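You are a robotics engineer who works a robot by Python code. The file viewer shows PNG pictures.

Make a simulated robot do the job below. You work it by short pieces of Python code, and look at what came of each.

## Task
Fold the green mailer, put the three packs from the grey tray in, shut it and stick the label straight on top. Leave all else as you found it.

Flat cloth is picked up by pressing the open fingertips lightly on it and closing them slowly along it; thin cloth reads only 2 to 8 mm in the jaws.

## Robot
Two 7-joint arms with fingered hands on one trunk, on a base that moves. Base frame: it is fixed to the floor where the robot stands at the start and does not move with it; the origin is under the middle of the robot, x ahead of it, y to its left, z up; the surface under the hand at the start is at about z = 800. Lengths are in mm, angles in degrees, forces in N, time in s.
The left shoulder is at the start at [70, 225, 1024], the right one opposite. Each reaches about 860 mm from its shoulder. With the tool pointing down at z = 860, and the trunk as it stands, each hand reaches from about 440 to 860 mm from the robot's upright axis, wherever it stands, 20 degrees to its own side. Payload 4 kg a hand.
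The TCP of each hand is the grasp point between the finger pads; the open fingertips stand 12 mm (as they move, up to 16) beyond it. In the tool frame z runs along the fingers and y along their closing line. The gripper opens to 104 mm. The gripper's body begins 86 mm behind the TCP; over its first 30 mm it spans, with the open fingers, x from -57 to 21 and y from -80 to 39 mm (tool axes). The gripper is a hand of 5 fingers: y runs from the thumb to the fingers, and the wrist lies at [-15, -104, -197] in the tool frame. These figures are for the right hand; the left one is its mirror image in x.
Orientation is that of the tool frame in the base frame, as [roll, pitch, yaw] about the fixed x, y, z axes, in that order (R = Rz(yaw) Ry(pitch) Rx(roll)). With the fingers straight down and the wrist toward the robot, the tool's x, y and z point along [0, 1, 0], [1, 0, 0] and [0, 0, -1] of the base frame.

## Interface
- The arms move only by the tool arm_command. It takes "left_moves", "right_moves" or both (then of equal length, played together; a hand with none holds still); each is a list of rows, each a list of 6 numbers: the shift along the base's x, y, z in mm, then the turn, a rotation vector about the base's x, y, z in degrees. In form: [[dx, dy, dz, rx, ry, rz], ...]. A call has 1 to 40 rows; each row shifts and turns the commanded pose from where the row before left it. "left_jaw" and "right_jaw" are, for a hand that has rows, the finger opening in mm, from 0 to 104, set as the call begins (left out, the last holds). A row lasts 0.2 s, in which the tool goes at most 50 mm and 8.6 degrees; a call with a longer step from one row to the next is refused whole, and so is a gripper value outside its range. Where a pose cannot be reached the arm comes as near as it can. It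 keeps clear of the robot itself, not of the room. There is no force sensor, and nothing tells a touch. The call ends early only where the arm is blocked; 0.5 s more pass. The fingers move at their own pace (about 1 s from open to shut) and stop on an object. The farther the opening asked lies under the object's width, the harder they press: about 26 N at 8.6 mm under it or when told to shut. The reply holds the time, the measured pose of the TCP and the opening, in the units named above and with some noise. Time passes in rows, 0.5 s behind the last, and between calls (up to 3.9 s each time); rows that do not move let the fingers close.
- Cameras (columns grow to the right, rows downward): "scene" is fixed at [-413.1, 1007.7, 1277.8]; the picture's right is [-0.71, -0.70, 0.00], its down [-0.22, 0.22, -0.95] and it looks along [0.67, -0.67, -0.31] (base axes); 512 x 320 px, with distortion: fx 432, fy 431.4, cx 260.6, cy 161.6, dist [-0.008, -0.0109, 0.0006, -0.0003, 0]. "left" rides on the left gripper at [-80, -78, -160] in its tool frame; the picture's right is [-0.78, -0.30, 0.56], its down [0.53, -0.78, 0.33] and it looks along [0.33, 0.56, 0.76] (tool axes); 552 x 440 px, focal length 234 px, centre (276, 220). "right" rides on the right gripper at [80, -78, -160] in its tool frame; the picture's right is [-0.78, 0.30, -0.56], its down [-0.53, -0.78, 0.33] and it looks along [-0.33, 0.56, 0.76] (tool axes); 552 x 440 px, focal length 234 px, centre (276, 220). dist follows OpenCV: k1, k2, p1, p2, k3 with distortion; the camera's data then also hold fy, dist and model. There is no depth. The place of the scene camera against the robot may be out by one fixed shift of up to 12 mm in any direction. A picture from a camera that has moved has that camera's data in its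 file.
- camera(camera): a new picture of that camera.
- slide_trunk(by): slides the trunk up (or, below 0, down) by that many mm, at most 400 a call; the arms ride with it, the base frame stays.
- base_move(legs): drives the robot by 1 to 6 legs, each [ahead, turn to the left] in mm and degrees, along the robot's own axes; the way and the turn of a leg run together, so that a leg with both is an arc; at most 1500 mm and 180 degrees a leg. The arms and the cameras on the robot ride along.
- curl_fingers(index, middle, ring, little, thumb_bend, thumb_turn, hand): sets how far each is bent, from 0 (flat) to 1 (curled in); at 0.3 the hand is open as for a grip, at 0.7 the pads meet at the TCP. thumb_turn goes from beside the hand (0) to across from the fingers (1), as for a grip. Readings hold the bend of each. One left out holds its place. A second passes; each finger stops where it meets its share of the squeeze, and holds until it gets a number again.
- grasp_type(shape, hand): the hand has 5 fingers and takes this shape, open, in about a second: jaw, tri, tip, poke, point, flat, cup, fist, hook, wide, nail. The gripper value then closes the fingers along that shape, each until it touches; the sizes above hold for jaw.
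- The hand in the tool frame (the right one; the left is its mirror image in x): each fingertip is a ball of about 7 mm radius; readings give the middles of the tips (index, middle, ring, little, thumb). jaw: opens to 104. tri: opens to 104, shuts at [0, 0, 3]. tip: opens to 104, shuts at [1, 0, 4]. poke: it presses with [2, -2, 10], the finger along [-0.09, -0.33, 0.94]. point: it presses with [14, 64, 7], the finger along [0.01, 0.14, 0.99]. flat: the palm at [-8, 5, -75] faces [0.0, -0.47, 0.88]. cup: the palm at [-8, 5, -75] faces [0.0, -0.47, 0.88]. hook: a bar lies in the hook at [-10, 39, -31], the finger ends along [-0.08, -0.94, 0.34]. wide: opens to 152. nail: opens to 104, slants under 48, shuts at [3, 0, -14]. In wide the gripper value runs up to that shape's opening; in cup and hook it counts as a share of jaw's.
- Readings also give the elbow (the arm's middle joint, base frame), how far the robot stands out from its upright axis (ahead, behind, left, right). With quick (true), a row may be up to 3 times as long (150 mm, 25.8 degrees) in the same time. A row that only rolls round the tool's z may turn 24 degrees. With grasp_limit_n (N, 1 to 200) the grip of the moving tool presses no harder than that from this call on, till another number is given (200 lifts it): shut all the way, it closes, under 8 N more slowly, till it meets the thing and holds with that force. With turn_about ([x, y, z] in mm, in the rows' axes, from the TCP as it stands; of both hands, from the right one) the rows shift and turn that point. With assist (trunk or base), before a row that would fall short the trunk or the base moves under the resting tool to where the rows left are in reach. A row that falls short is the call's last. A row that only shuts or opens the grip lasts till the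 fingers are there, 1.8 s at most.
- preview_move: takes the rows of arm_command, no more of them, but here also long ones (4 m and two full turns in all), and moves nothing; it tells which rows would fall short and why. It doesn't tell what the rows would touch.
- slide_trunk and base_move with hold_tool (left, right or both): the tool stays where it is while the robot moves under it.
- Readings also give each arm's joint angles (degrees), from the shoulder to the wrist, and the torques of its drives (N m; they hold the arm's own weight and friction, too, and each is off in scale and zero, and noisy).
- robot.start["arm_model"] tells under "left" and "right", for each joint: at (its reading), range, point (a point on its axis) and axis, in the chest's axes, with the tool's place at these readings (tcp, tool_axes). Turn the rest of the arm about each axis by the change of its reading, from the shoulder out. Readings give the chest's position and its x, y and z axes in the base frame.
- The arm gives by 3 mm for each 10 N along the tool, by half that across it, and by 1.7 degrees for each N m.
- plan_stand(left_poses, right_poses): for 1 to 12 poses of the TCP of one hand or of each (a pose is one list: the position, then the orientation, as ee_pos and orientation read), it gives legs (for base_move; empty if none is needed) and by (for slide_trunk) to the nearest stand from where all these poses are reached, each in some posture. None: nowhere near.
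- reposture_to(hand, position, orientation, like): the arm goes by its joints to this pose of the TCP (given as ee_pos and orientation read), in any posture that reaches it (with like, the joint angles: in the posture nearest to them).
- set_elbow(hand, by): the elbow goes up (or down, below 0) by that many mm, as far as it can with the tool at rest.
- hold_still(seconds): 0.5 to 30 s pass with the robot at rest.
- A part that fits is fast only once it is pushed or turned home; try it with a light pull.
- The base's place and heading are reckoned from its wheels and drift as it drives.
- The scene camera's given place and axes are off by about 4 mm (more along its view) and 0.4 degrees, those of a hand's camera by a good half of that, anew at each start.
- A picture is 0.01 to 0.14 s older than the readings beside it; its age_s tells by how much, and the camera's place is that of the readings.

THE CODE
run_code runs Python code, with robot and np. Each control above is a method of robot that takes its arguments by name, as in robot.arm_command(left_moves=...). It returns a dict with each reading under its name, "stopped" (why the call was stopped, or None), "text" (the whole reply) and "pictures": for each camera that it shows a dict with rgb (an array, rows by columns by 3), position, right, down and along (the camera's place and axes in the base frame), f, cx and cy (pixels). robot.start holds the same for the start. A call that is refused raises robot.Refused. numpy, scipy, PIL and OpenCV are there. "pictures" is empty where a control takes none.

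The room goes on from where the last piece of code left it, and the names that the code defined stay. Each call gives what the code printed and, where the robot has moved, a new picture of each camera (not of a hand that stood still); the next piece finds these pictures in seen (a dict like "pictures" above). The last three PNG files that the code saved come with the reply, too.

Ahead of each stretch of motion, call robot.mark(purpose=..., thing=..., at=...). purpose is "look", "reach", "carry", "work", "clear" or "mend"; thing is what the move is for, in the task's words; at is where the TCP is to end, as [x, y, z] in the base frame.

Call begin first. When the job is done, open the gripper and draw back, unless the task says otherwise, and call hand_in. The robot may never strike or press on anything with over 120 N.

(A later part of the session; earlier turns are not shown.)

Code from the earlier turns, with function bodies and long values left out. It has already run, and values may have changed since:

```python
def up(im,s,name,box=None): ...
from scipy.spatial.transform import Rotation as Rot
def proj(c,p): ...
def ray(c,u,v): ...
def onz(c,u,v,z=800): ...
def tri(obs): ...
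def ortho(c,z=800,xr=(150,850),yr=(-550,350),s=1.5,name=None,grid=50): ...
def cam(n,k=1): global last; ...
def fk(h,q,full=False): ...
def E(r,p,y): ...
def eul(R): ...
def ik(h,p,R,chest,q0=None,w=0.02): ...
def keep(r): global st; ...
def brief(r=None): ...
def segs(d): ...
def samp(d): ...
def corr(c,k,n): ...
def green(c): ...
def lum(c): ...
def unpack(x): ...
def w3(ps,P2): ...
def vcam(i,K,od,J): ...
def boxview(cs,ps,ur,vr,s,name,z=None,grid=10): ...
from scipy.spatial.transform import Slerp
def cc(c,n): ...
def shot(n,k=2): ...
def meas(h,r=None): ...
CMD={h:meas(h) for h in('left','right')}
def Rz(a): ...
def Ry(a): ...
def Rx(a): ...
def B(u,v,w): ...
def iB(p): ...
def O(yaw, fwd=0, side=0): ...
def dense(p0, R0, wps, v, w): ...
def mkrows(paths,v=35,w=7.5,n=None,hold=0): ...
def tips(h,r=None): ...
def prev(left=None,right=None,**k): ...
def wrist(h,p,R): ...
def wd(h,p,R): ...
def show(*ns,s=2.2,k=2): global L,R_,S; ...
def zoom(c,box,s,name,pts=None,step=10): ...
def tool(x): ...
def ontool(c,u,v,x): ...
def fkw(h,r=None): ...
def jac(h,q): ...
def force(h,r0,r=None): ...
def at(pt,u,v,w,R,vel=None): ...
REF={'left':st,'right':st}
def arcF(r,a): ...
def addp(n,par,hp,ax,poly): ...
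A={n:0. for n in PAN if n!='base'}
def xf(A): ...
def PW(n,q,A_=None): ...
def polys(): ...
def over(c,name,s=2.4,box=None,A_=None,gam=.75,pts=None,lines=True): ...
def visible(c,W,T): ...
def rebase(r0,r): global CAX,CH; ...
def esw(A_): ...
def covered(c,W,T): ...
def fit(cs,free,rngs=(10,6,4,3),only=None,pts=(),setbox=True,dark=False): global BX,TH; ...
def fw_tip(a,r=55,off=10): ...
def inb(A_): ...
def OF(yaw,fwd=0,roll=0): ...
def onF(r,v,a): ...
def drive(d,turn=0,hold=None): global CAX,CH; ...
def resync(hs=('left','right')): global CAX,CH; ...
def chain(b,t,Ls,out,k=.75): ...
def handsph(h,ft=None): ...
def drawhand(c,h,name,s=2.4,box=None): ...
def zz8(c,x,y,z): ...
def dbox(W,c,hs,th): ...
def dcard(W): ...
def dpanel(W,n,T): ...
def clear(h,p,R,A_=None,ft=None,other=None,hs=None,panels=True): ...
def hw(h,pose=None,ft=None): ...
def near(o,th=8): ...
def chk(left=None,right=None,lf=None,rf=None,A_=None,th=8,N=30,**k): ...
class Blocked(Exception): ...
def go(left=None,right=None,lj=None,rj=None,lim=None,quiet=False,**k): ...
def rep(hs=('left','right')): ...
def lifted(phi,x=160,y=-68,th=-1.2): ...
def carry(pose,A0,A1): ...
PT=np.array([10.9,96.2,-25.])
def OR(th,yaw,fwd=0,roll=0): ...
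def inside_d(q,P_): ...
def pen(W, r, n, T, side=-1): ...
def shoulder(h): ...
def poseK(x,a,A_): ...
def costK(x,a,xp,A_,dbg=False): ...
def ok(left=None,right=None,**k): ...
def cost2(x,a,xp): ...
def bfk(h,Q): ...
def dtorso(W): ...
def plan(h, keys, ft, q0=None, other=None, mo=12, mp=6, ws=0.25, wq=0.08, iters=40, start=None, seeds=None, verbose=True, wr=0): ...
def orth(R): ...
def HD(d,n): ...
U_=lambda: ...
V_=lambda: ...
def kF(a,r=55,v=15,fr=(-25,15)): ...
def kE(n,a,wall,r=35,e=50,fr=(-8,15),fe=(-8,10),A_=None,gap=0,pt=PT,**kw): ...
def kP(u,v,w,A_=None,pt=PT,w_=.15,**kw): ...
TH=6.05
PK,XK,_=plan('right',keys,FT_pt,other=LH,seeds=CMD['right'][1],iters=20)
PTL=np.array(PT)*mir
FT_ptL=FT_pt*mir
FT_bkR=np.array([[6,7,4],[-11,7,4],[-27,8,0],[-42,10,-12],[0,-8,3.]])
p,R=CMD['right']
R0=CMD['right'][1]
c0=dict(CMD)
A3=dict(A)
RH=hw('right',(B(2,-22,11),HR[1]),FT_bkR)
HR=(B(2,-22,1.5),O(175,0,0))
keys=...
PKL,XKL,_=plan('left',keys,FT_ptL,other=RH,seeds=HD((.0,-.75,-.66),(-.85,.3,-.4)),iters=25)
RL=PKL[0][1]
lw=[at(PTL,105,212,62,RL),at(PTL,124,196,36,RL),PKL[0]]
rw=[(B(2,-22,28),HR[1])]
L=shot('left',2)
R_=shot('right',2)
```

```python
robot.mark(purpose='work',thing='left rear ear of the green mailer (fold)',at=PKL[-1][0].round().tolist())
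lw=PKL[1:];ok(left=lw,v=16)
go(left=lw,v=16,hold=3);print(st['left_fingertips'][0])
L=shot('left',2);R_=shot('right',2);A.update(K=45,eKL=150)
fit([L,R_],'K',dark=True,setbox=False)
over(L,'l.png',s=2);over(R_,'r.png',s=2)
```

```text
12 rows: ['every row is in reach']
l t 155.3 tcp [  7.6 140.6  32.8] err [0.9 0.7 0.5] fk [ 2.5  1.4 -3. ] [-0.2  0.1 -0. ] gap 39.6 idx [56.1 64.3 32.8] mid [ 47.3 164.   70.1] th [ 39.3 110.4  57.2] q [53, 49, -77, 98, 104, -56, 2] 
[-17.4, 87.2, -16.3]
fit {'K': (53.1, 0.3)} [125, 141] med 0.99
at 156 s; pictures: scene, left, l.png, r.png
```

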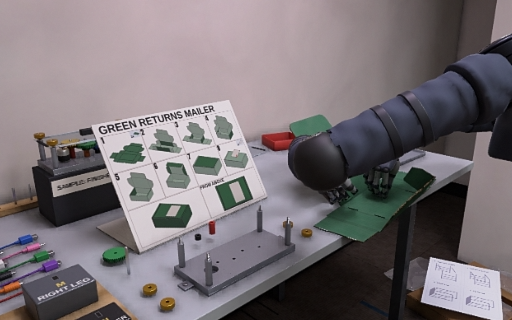

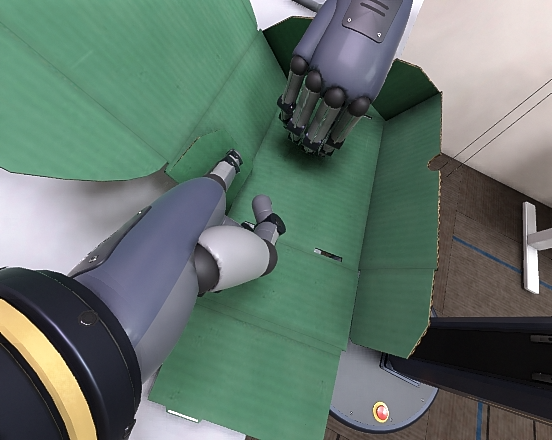

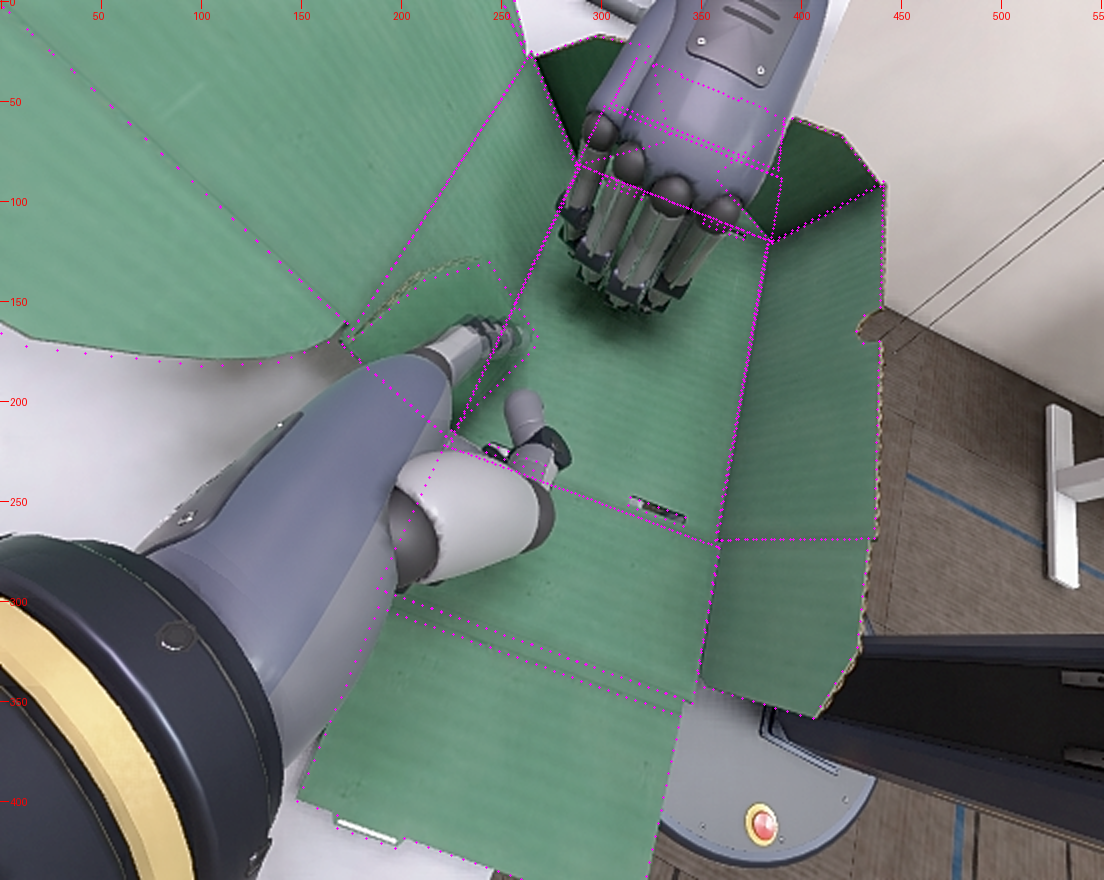

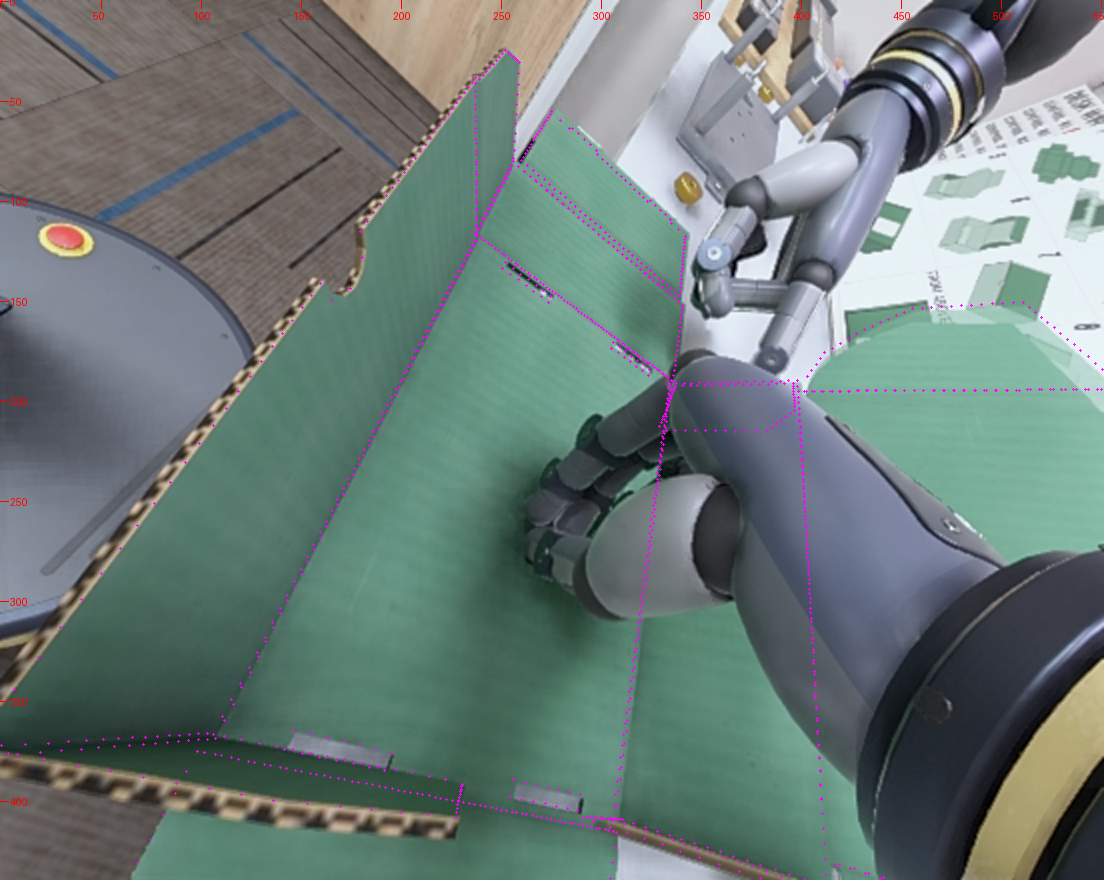

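```python
A4={**A,'K':53,'eKL':82};RH=hw('right',meas('right'))
keys=[kP(-126,172,36,A4,pt=PTL,mt=9)]+[kE('eFL',a,w,A_=A4,r=r,e=50,fr=(-3,5),fe=(-5,4),mt=9,pt=PTL) for a,w,r in((0,63,32),(25,73,28),(55,71,27),(90,63,26),(120,56,26),(142,52,26),(162,50,26))]
PFL,XFL,_=plan('left',keys,FT_ptL,other=RH,seeds=HD((.15,-.82,-.55),(-.82,.2,-.5)),iters=25)
R0=CMD['left'][1];R1=PFL[0][1]
lw=[PKL[6]+(20,),PKL[5]+(22,),PKL[4]+(24,),at(PTL,30,165,52,R0,30),at(PTL,-50,205,52,R1),at(PTL,-118,203,42,R1),PFL[0]]
c0=dict(CMD);CMD['left']=lw[3][:2];chk(left=lw[4:],A_=A4,th=12,lf=FT_ptL);CMD.update(c0)
ok(left=lw)
```

```text
cost 26.5
0 pt [-126.  171.   36.] e 0.9 dir [ 0.11 -0.83 -0.54] palm [-0.79  0.26 -0.56] q [35, 85, -90, 130, 112, -24, -29] {}
1 pt [-95. 164.  20.] e 1.7 dir [ 0.13 -0.85 -0.52] palm [-0.79  0.23 -0.57] q [35, 80, -89, 123, 118, -25, -34] {'eFL': (-5.3, 'idx2')}
2 pt [-71. 155.  31.] e 0.0 dir [ 0.13 -0.83 -0.55] palm [-0.78  0.26 -0.57] q [40, 78, -87, 124, 109, -28, -21] {'eFL': (-0.0, 'idx3')}
3 pt [-52. 143.  37.] e 0.0 dir [ 0.13 -0.81 -0.57] palm [-0.77  0.28 -0.57] q [43, 76, -86, 124, 103, -31, -13] {'eFL': (-0.0, 'idx3')}
4 pt [-43. 119.  45.] e 0.0 dir [ 0.12 -0.81 -0.57] palm [-0.76  0.29 -0.58] q [45, 72, -85, 124, 98, -33, -5] {'eFL': (-0.0, 'idx3')}
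5 pt [-49.  93.  47.] e 0.0 dir [ 0.1  -0.82 -0.57] palm [-0.75  0.31 -0.58] q [46, 68, -86, 125, 92, -34, 1] {'eFL': (0.0, 'idx3')}
6 pt [-60.  77.  44.] e 0.0 dir [ 0.08 -0.82 -0.57] palm [-0.74  0.33 -0.58] q [46, 65, -86, 125, 88, -34, 5] {'eFL': (0.0, 'idx3')}
7 pt [-75.  70.  37.] e 0.1 dir [ 0.05 -0.82 -0.57] palm [-0.73  0.36 -0.58] q [45, 64, -87, 126, 85, -35, 6] {'eFL': (0.1, 'idx3')}
 chk left {}
11 rows: ['every row is in reach']
at 158 s; pictures: scene, left
```

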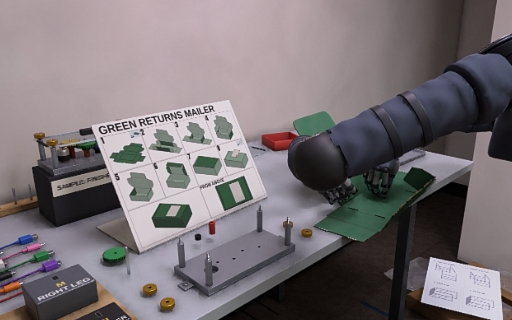

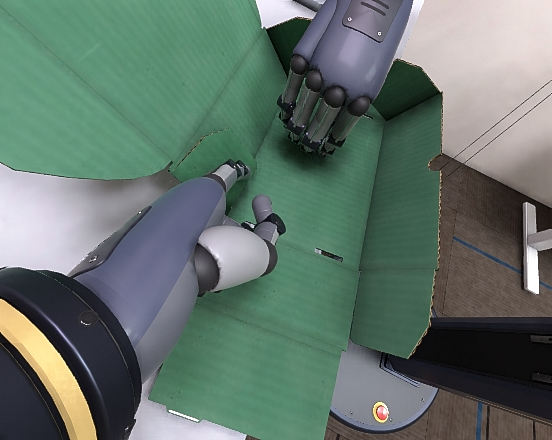

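```python
robot.mark(purpose='reach',thing='left front ear of the green mailer',at=PFL[0][0].round().tolist())
go(left=lw);print(st['left_fingertips'][0])
L=shot('left',2);R_=shot('right',2);A.update(K=52,eKL=82)
fit([L,R_],'x y th F K eKL',dark=True,setbox=False)
over(L,'l.png',s=2);over(R_,'r.png',s=2)
```

```text
l t 160.9 tcp [-186.2  245.4   18.5] err [ 2.6 -0.7  1.9] fk [ 3.1 -0.6  1.3] [ 0.2  0.1 -0. ] gap 46.6 idx [-125.4  169.6   37.2] mid [-152.7  274.7   57.6] th [-157.9  219.7   50.9] q [27, 85, -80, 130, 110, -25, -26] 
[-12.5, 95.3, -23.3]
fit {'x': (135.4, 0.2), 'y': (-40.6, 0.1), 'th': (6.0, 0.0), 'F': (63.1, 0.2), 'K': (55.6, 0.1), 'eKL': (95.6, 0.5)} [160, 158] med 0.55
at 161 s; pictures: scene, left, l.png, r.png
```

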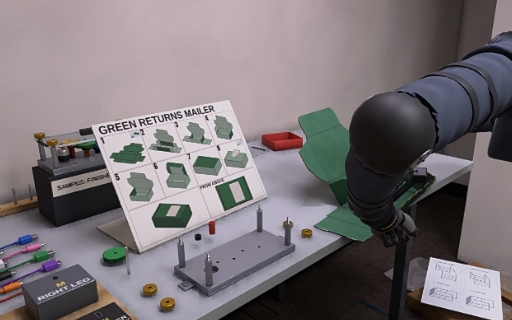

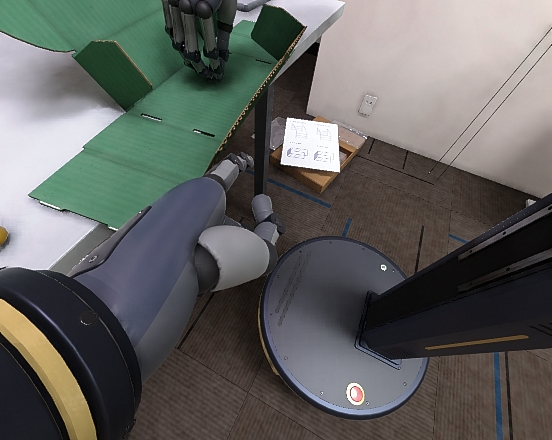

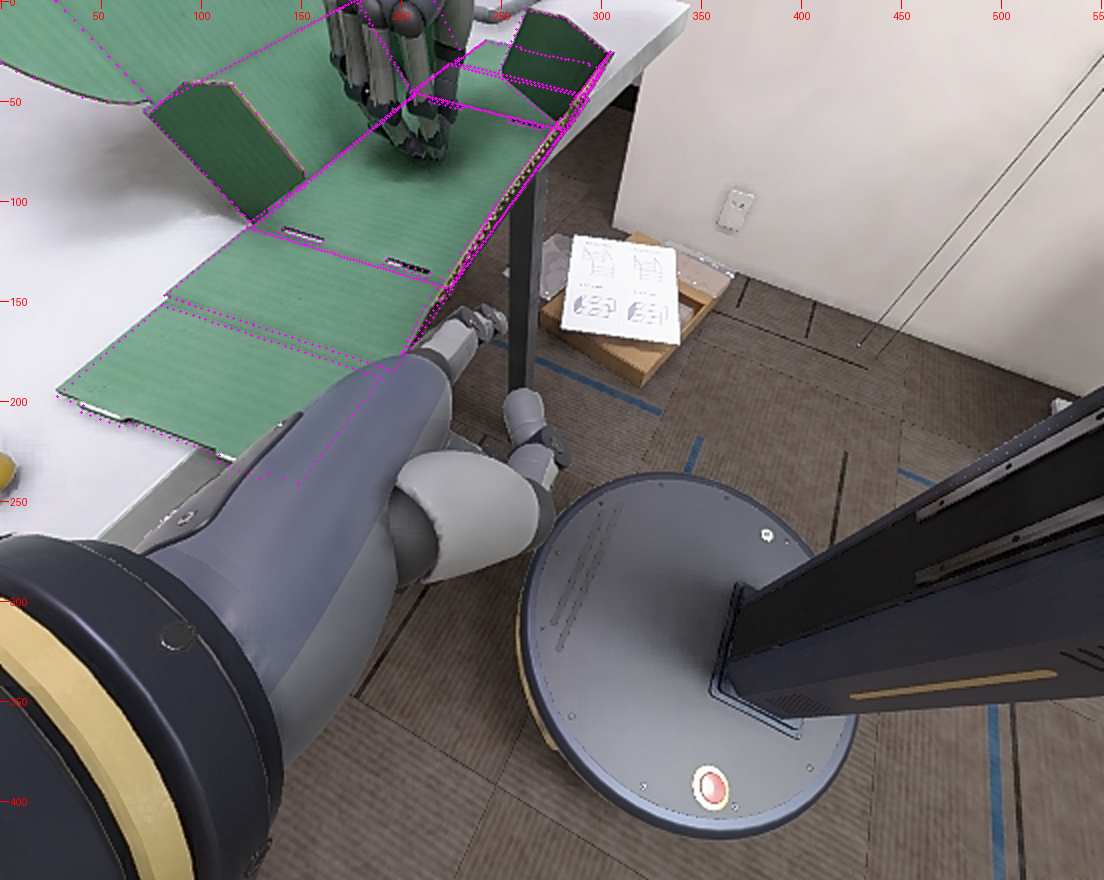

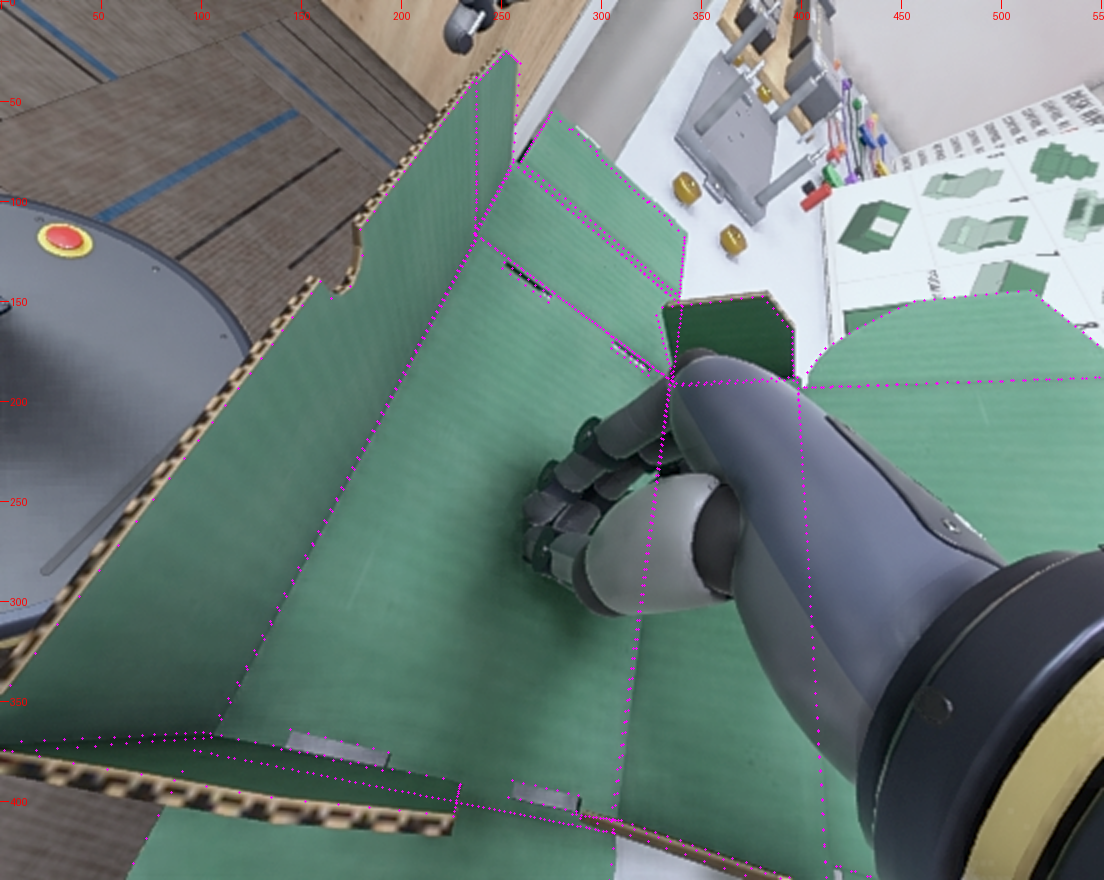

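```python
def mixp(a,b,f):return (a[0]+f*(b[0]-a[0]),Slerp([0,1],Rot.from_matrix(np.array([a[1],b[1]])))(f).as_matrix())
lw=PFL[1:7]+[mixp(PFL[6],PFL[7],.5)];ok(left=lw,v=16)
robot.mark(purpose='work',thing='left front ear of the green mailer (fold)',at=lw[-1][0].round().tolist())
go(left=lw,v=16,hold=4);print(st['left_fingertips'][0])
L=shot('left',1);R_=shot('right',1);A.update(F=52,eFL=148)
fit([L,R_],'F',dark=True,setbox=False)
over(L,'l.png',s=2);over(R_,'r.png',s=2)
```

```text
11 rows: ['every row is in reach']
l t 164.4 tcp [-122.7  152.9   23.6] err [ 0.6 -1.3  2. ] fk [ 1.3 -0.9 -2.9] [ 0.1 -0.1  0.1] gap 47.5 idx [-68.7  70.   44.9] mid [-88.9 178.   65.4] th [-98.3 123.9  56.4] q [40, 64, -81, 125, 85, -36, 5] 
[-14.2, 96.9, -25.4]
fit {'F': (61.8, 0.8)} [90, 95] med 0.93
at 165 s; pictures: scene, left, l.png, r.png
```

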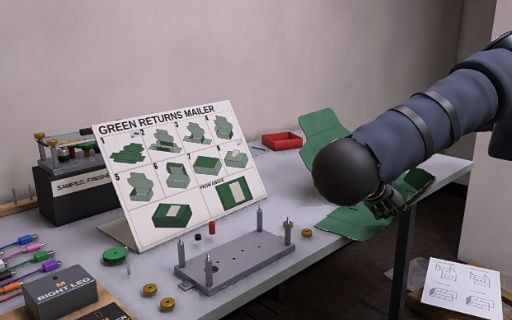

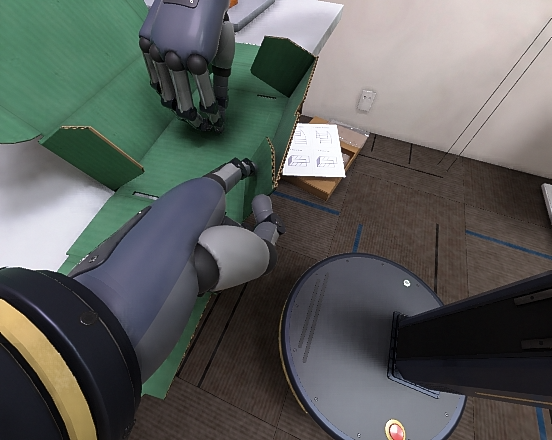

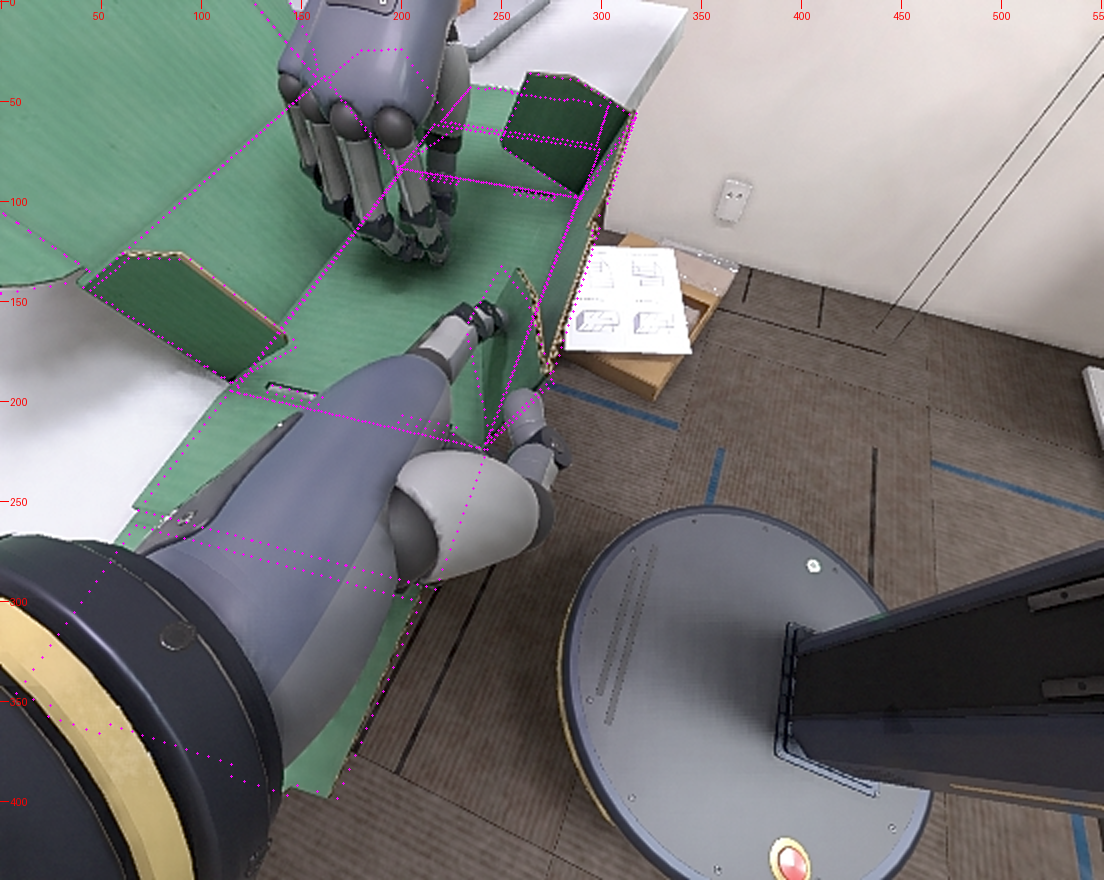

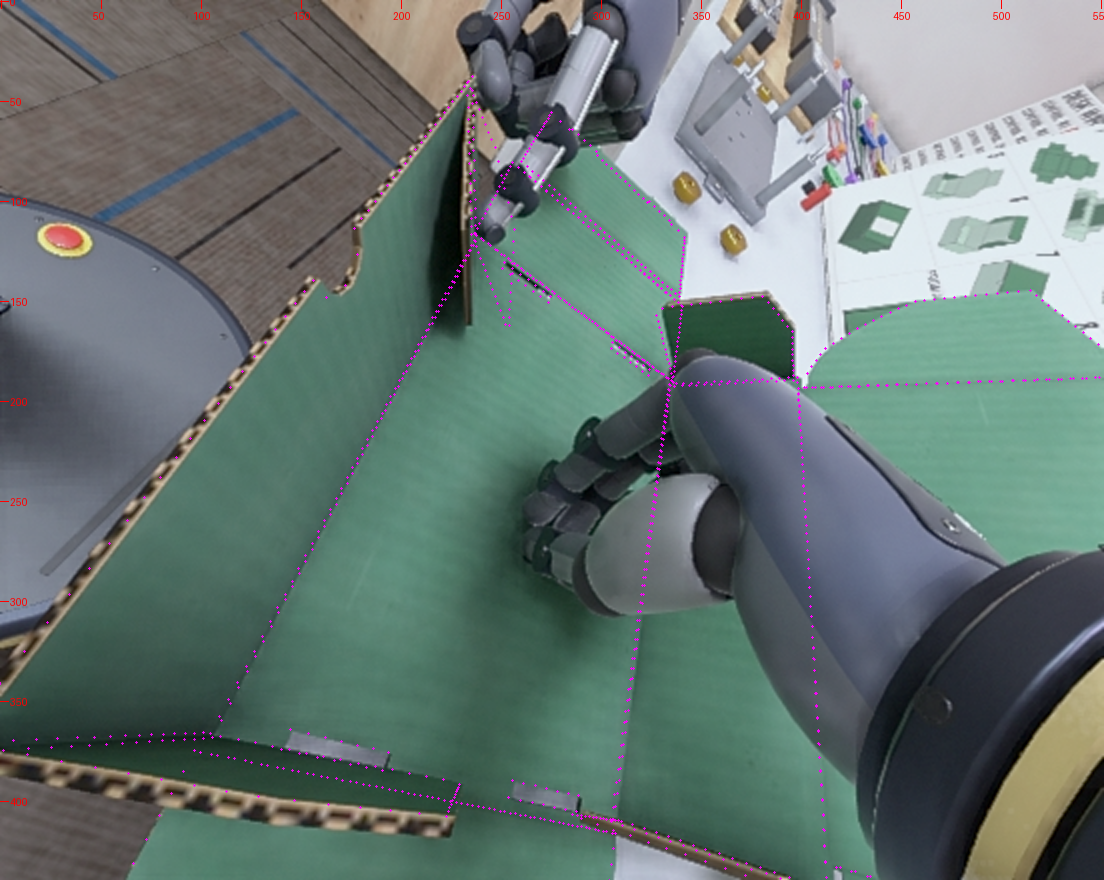

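```python
A.update(F=62.5,eFL=95);A5=dict(A);RH=hw('right',meas('right'))
def kS(s,o,r,u,A_,roll=(0,0),fu=(-6,6),fr=(-6,6),pt=None,off=10.3,ears=None,**kw):
    sv=1 if s=='L' else -1;A2={**A_,'o'+s:o,'s'+s:roll[0],'i'+s:roll[1]}
    if ears:A2['eF'+s]=A2['eK'+s]=ears
    n=('i' if r>78 else 'o')+s;R,t=xf(A2)[n]
    return dict(pt=pt,p=R@np.array([u,sv*(113.3+r),-off])+t,A=A2,touch={'i'+s:-1,'o'+s:-1,'s'+s:-1},free=[(R@[1,0,0],*fu),(R@[0,sv,0],*fr)],**kw)
keys=[kP(-100,238,-16,A5,pt=PTL),kS('L',0,125,-45,A5,pt=PTL,off=14)]+[kS('L',o,125,u,A5,pt=PTL,ears=e,fu=(-6,12)) for o,u,e in((15,-43,None),(35,-38,None),(60,-32,None),(85,-28,None),(106,-25,120))]
for d,n in[((.72,-.68,.1),(-.6,-.7,-.3))]:
    PS,XS,_=plan('left',keys,FT_ptL,other=RH,seeds=HD(d,n),q0=[0,50,-80,100,40,-50,-60],iters=25)
```

```text
cost 3.2
0 pt [-100.  238.  -16.] e 0.5 dir [ 0.7  -0.71  0.07] palm [-0.65 -0.67 -0.36] q [-44, 18, 6, 91, 133, -66, -66] {}
1 pt [-51. 238. -14.] e 0.0 dir [ 0.7  -0.71  0.06] palm [-0.64 -0.67 -0.37] q [-38, 20, 5, 91, 132, -63, -61] {'iL': (2.9, 'idx2')}
2 pt [-43. 235.  22.] e 0.0 dir [ 0.7  -0.71  0.07] palm [-0.64 -0.67 -0.37] q [-40, 22, 6, 99, 132, -59, -57] {'iL': (0.0, 'idx3')}
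3 pt [-37. 218.  61.] e 0.0 dir [ 0.69 -0.72  0.08] palm [-0.64 -0.66 -0.38] q [-42, 23, 6, 107, 131, -54, -52] {'iL': (-0.0, 'idx3')}
4 pt [-31. 181.  99.] e 0.0 dir [ 0.68 -0.73  0.09] palm [-0.65 -0.66 -0.39] q [-42, 24, 2, 116, 127, -47, -47] {'iL': (-0.0, 'idx3')}
5 pt [-27. 133. 120.] e 0.0 dir [ 0.67 -0.74  0.1 ] palm [-0.66 -0.65 -0.39] q [-39, 24, -5, 121, 120, -39, -43] {'iL': (-0.0, 'idx3')}
6 pt [-24.  86. 127.] e 0.0 dir [ 0.65 -0.75  0.11] palm [-0.67 -0.63 -0.39] q [-34, 24, -14, 122, 114, -32, -39] {'iL': (0.0, 'idx3')}
at 165 s; pictures: none, as the robot has not moved
```

```python
R0=CMD['left'][1];R1=PS[0][1]
lw=[PFL[5]+(20,),PFL[4]+(22,),at(PTL,-52,160,50,R0,30),at(PTL,-100,215,38,mixp((0,R0),(0,R1),.55)[1]),at(PTL,-112,238,0,R1),PS[0]+(20,),PS[1]+(18,)]
c0=dict(CMD);CMD['left']=lw[2][:2];chk(left=lw[3:],A_=A5,th=12,lf=FT_ptL);CMD.update(c0)
ok(left=lw)
robot.mark(purpose='reach',thing='left side wall of the green mailer',at=PS[1][0].round().tolist())
go(left=lw);print(st['left_fingertips'][0])
L=shot('left',2);R_=shot('right',2)
fit([L,R_],'x y th F K eFL eKL',dark=True,setbox=False)
over(L,'l.png',s=2);over(R_,'r.png',s=2)
```

```text
chk left {'iL': (2.9, 'idx2', 1.0)}
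17 rows: ['every row is in reach']
l t 169.6 tcp [-139.6  226.2  -57.2] err [ 1.8 -2.  -0.2] fk [ 1.9 -0.4 -0.3] [-0.1  0.1  0.1] gap 46.9 idx [-50.8 235.9 -13.7] mid [-140.2  285.4  -54.4] th [-109.4  249.7  -24.9] q [-38, 28, -3, 91, 143, -57, -68] 
[-11.9, 95.4, -24.8]
fit {'x': (136.5, 0.3), 'y': (-40.2, 0.1), 'th': (6.1, 0.1), 'F': (62.1, 0.3), 'K': (54.6, 0.1), 'eFL': (83.8, 0.9), 'eKL': (95.0, 0.5)} [292, 130] med 0.56
at 170 s; pictures: scene, left, l.png, r.png
```

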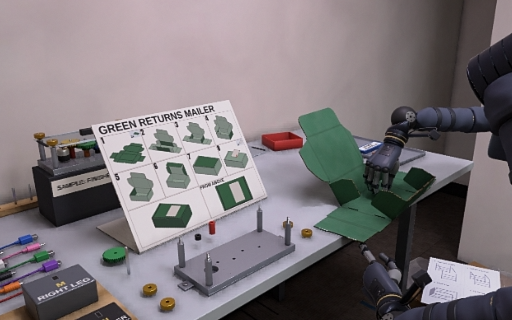

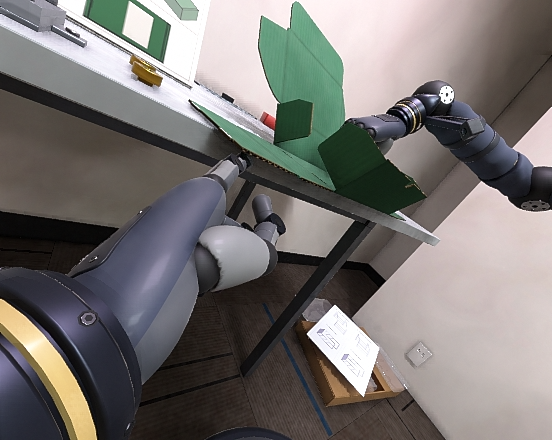

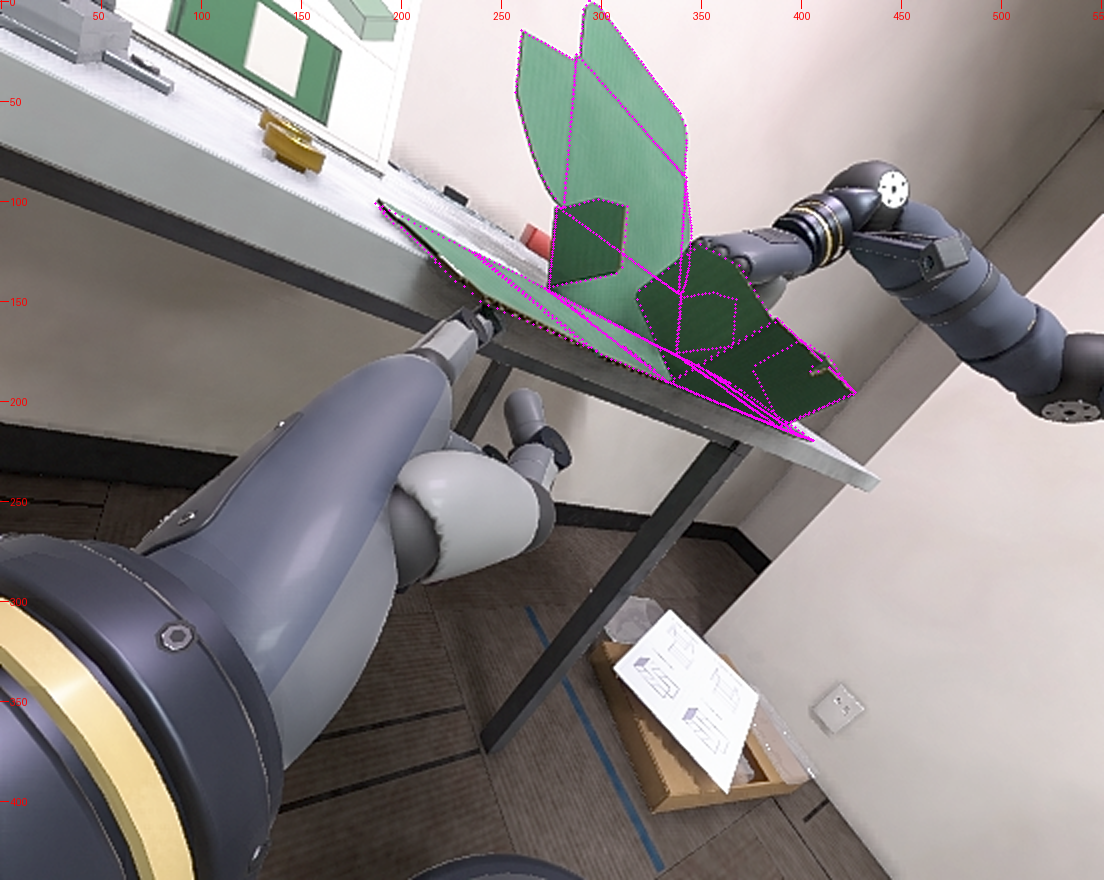

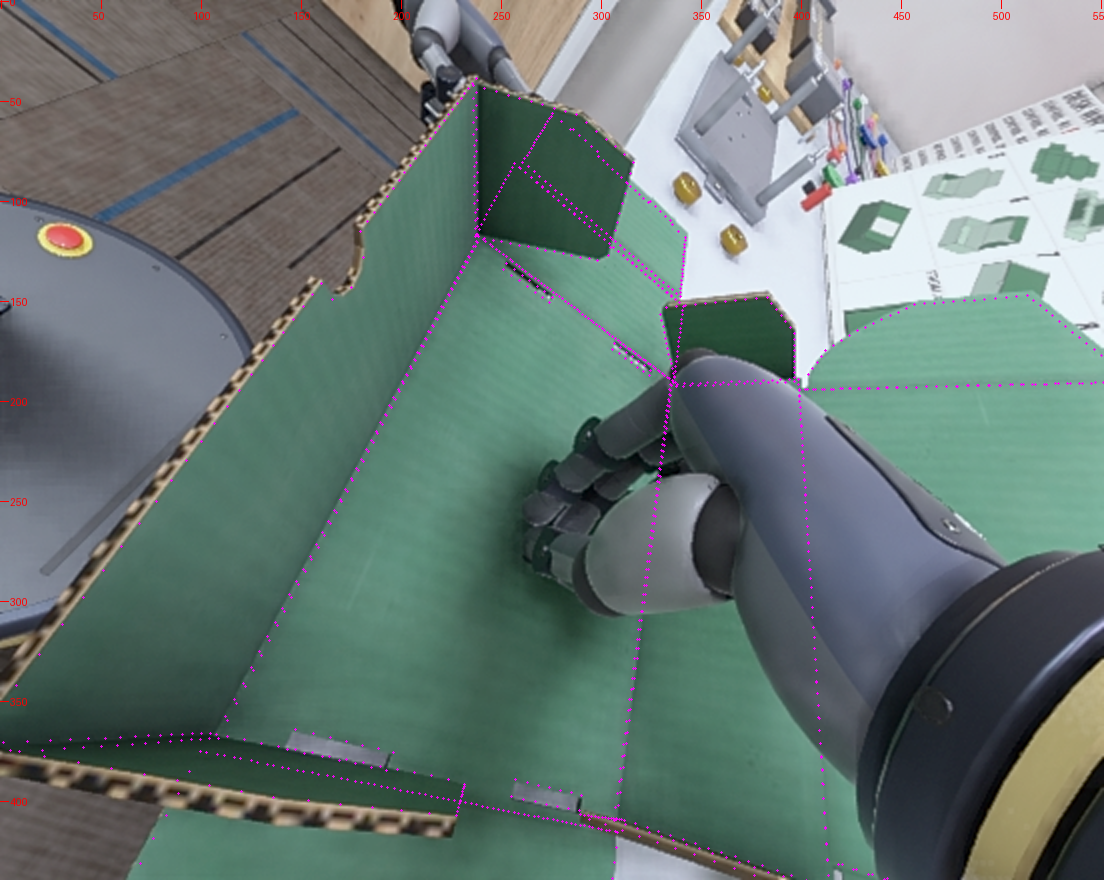

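```python
lw=PS[2:];ok(left=lw,v=20)
robot.mark(purpose='work',thing='left side wall of the green mailer (fold)',at=lw[-1][0].round().tolist())
go(left=lw,v=20,hold=3);print(st['left_fingertips'][0]);rep(['right'])
L=shot('left',1);R_=shot('right',1);S=shot('scene',2);A.update(oL=102,eFL=110,eKL=110)
fit([L,R_,S],'F K oL sL',dark=True,setbox=False)
over(L,'l.png',s=2);over(R_,'r.png',s=2);over(S,'s.png',s=4,box=(270,90,480,290))
```

```text
12 rows: ['every row is in reach']
l t 173.1 tcp [-110.2   80.4   78.6] err [ 2.1 -0.8 -1. ] fk [ 1.4 -0.6 -1.9] [-0.3  0.  -0.1] gap 48.0 idx [-22.9  85.2 135.3] mid [-106.9  139.5   80.5] th [-80.3 102.3 112.3] q [-31, 32, -21, 122, 128, -24, -49] 
[-19.2, 98.7, -27.3]
r t 173.1 tcp [  4.4 -19.   11.4] err [2.1 3.2 9.9] fk [1.9 2.9 7.7] [ 0.2 -0.7 -0.1] gap 0.0 idx [ -1.9 -12.1   7.1] mid [ 15.6 -13.1   8.4] th [  3.5 -26.2   8.3] q [40, 38, -62, 107, -106, 63, 141] ('F', array([ -2.9,  -0.2, -19.2]))
fit {'F': (62.8, 0.1), 'K': (55.5, 0.1), 'oL': (95.0, 0.5), 'sL': (21.2, 0.8)} [236, 137, 233] med 0.53
at 174 s; pictures: scene, left, l.png, r.png, s.png
```

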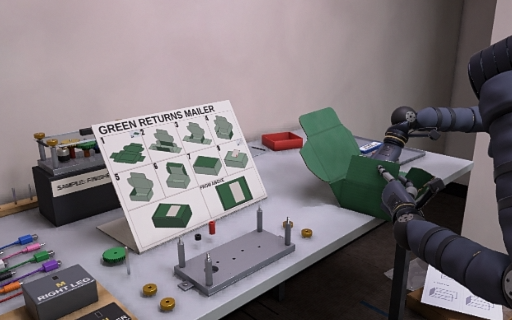

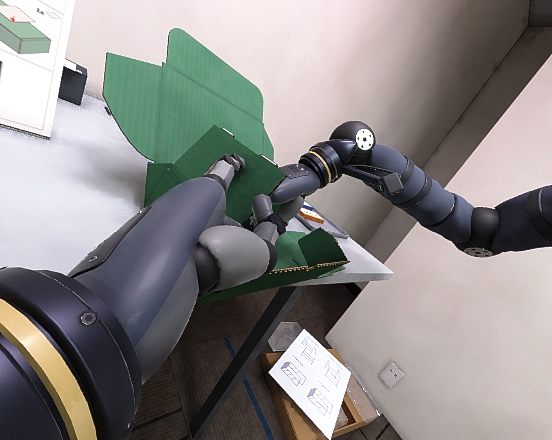

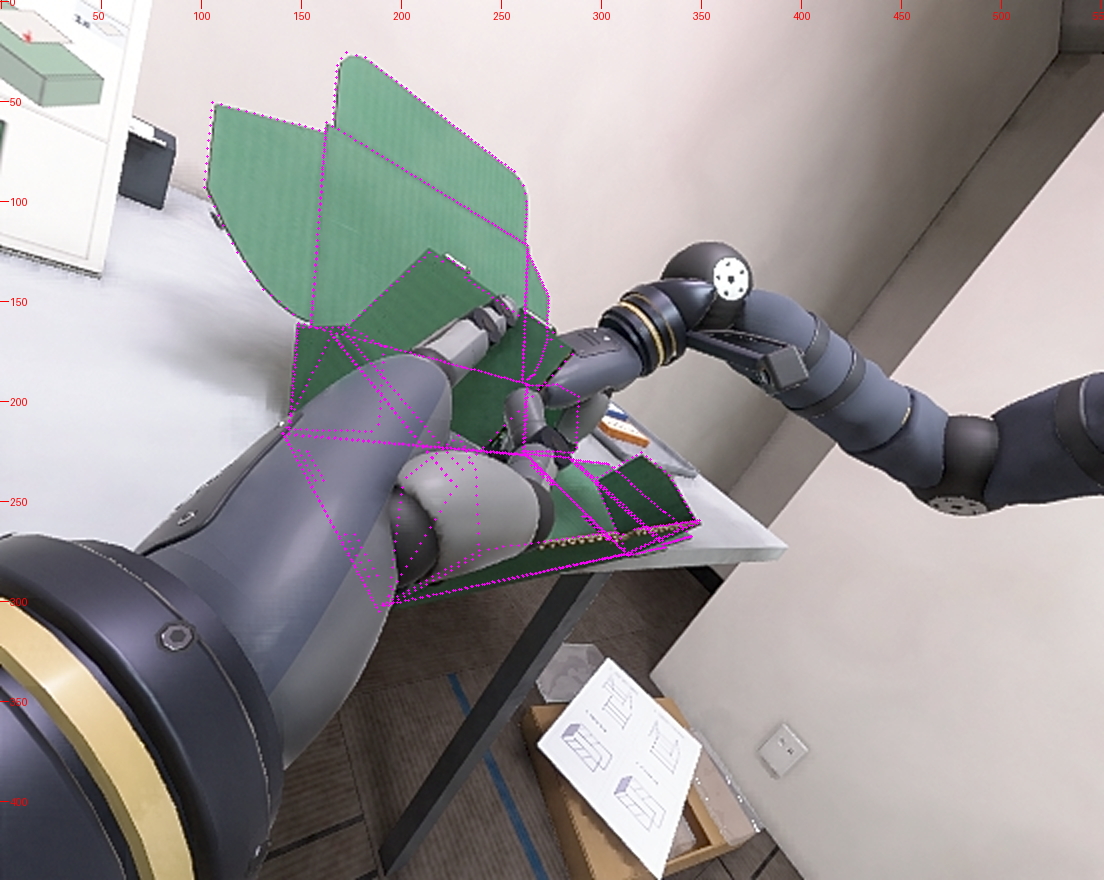

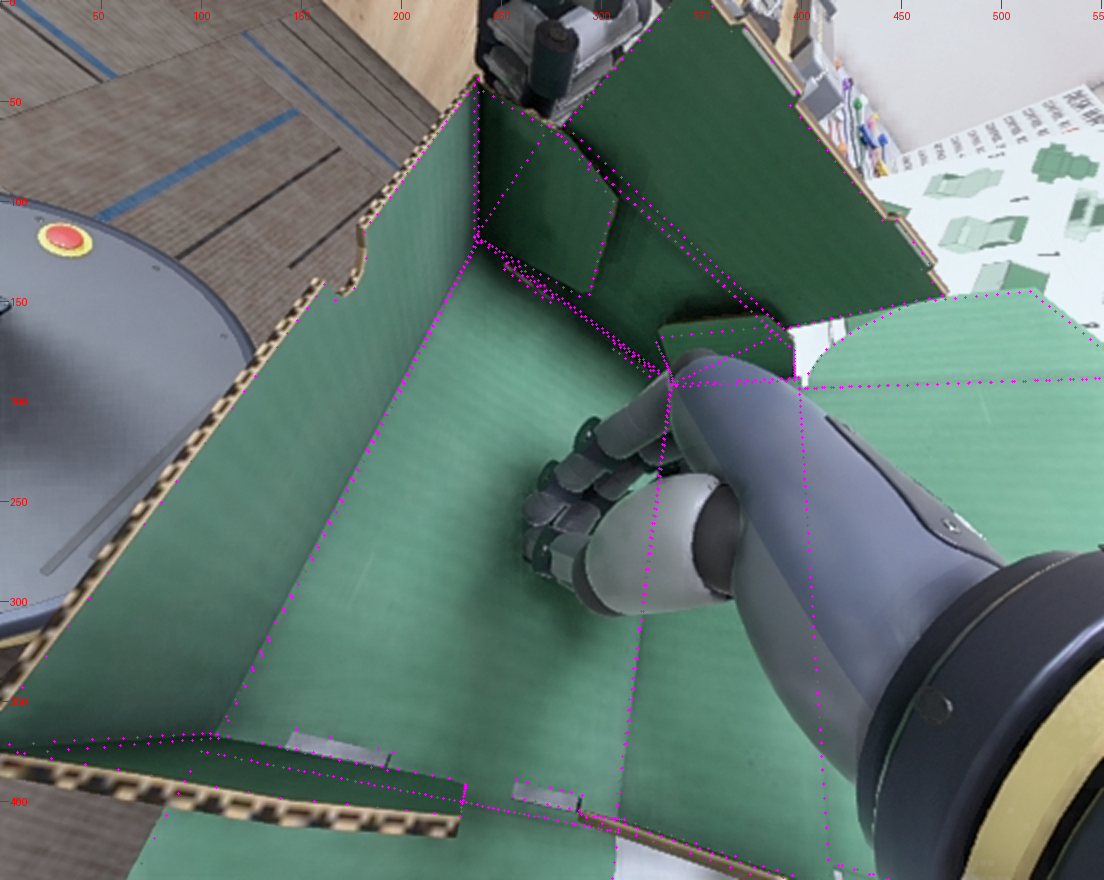

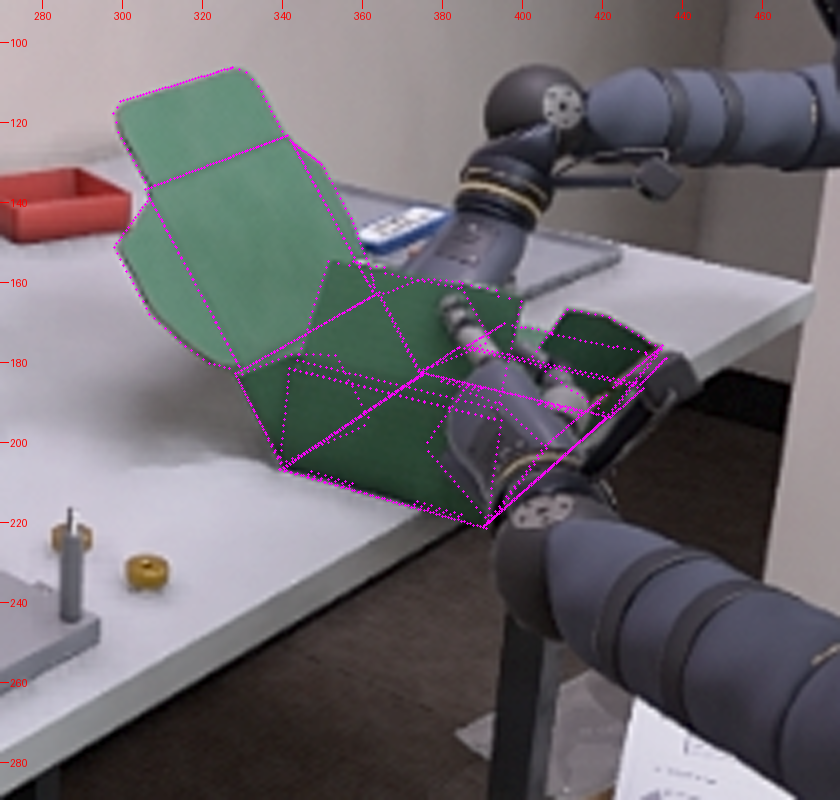

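```python
A5=dict(A);RH=hw('right',meas('right'))
keys=[kS('L',96,130,-24,A5,roll=(a/2,a/2),pt=PTL,ears=111,fu=(-6,14),fr=(-4,6)) for a in(22,36,50,64)]
PS2,XS2,_=plan('left',keys,FT_ptL,other=RH,seeds=HD((.62,-.75,-.15),(-.6,-.4,-.6)),start=np.array(st['left_joint angles']),iters=25)
print(near(clear('right',*meas('right'),keys[-1]['A']),25))
```

```text
cost 7.6
0 pt [-27.  87. 128.] e 0.0 dir [ 0.58 -0.8  -0.14] palm [-0.73 -0.44 -0.53] q [-34, 26, -7, 134, 78, -42, -4] {'iL': (-0.0, 'idx3')}
1 pt [-28.  76. 120.] e 0.0 dir [ 0.56 -0.81 -0.19] palm [-0.75 -0.39 -0.54] q [-32, 25, -8, 134, 73, -45, 0] {'iL': (-0.0, 'idx3')}
2 pt [-29.  68. 111.] e 0.0 dir [ 0.51 -0.82 -0.25] palm [-0.78 -0.33 -0.53] q [-29, 26, -9, 134, 69, -50, 4] {'iL': (-0.0, 'idx3')}
3 pt [-30.  60. 101.] e 0.4 dir [ 0.45 -0.83 -0.33] palm [-0.82 -0.24 -0.51] q [-24, 26, -10, 134, 66, -57, 10] {'iL': (0.1, 'idx3')}
{'table': (2.3, 'idx3'), 'base': (-0.2, 'idx3'), 'iL': (15.7, 'mid1')}
at 174 s; pictures: none, as the robot has not moved
```

```python
lw=PS2[1:];ok(left=lw,v=12,w=6)
go(left=lw,v=12,w=6,hold=3);print(st['left_fingertips'][0]);rep(['right'])
L=shot('left',1);R_=shot('right',1);S=shot('scene',2);A.update(oL=96,sL=30,iL=30)
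fit([L,R_,S],'F K oL sL iL',dark=True,setbox=False)
over(L,'l.png',s=2);over(R_,'r.png',s=2);over(S,'s.png',s=4,box=(270,90,480,290))
```

```text
6 rows: ['every row is in reach']
l t 177.1 tcp [-117.8   95.1   71.5] err [ 0.6 -0.6  1.2] fk [ 1.  -0.  -0.6] [-0.1 -0.3 -0. ] gap 50.8 idx [-24.5  60.2 108.9] mid [-99.7 145.   98. ] th [-81.7  93.  106.2] q [50, 66, -104, 134, 156, 11, -49] 
[-14.3, 100.8, -31.0]
r t 177.1 tcp [  4.4 -19.   11.4] err [2.1 3.2 9.9] fk [3.2 2.8 8.8] [ 0.2 -0.7 -0.1] gap 0.0 idx [ -1.9 -12.1   7.1] mid [ 15.6 -13.1   8.4] th [  3.5 -26.2   8.3] q [40, 38, -62, 107, -106, 63, 141] ('F', array([ -3.1,   0.2, -19.6]))
fit {'F': (61.6, 0.1), 'K': (56.7, 0.1), 'oL': (102.1, 2.3), 'sL': (34.9, 22.5), 'iL': (5.0, 20.9)} [128, 103, 190] med 0.54
at 178 s; pictures: scene, left, l.png, r.png, s.png
```

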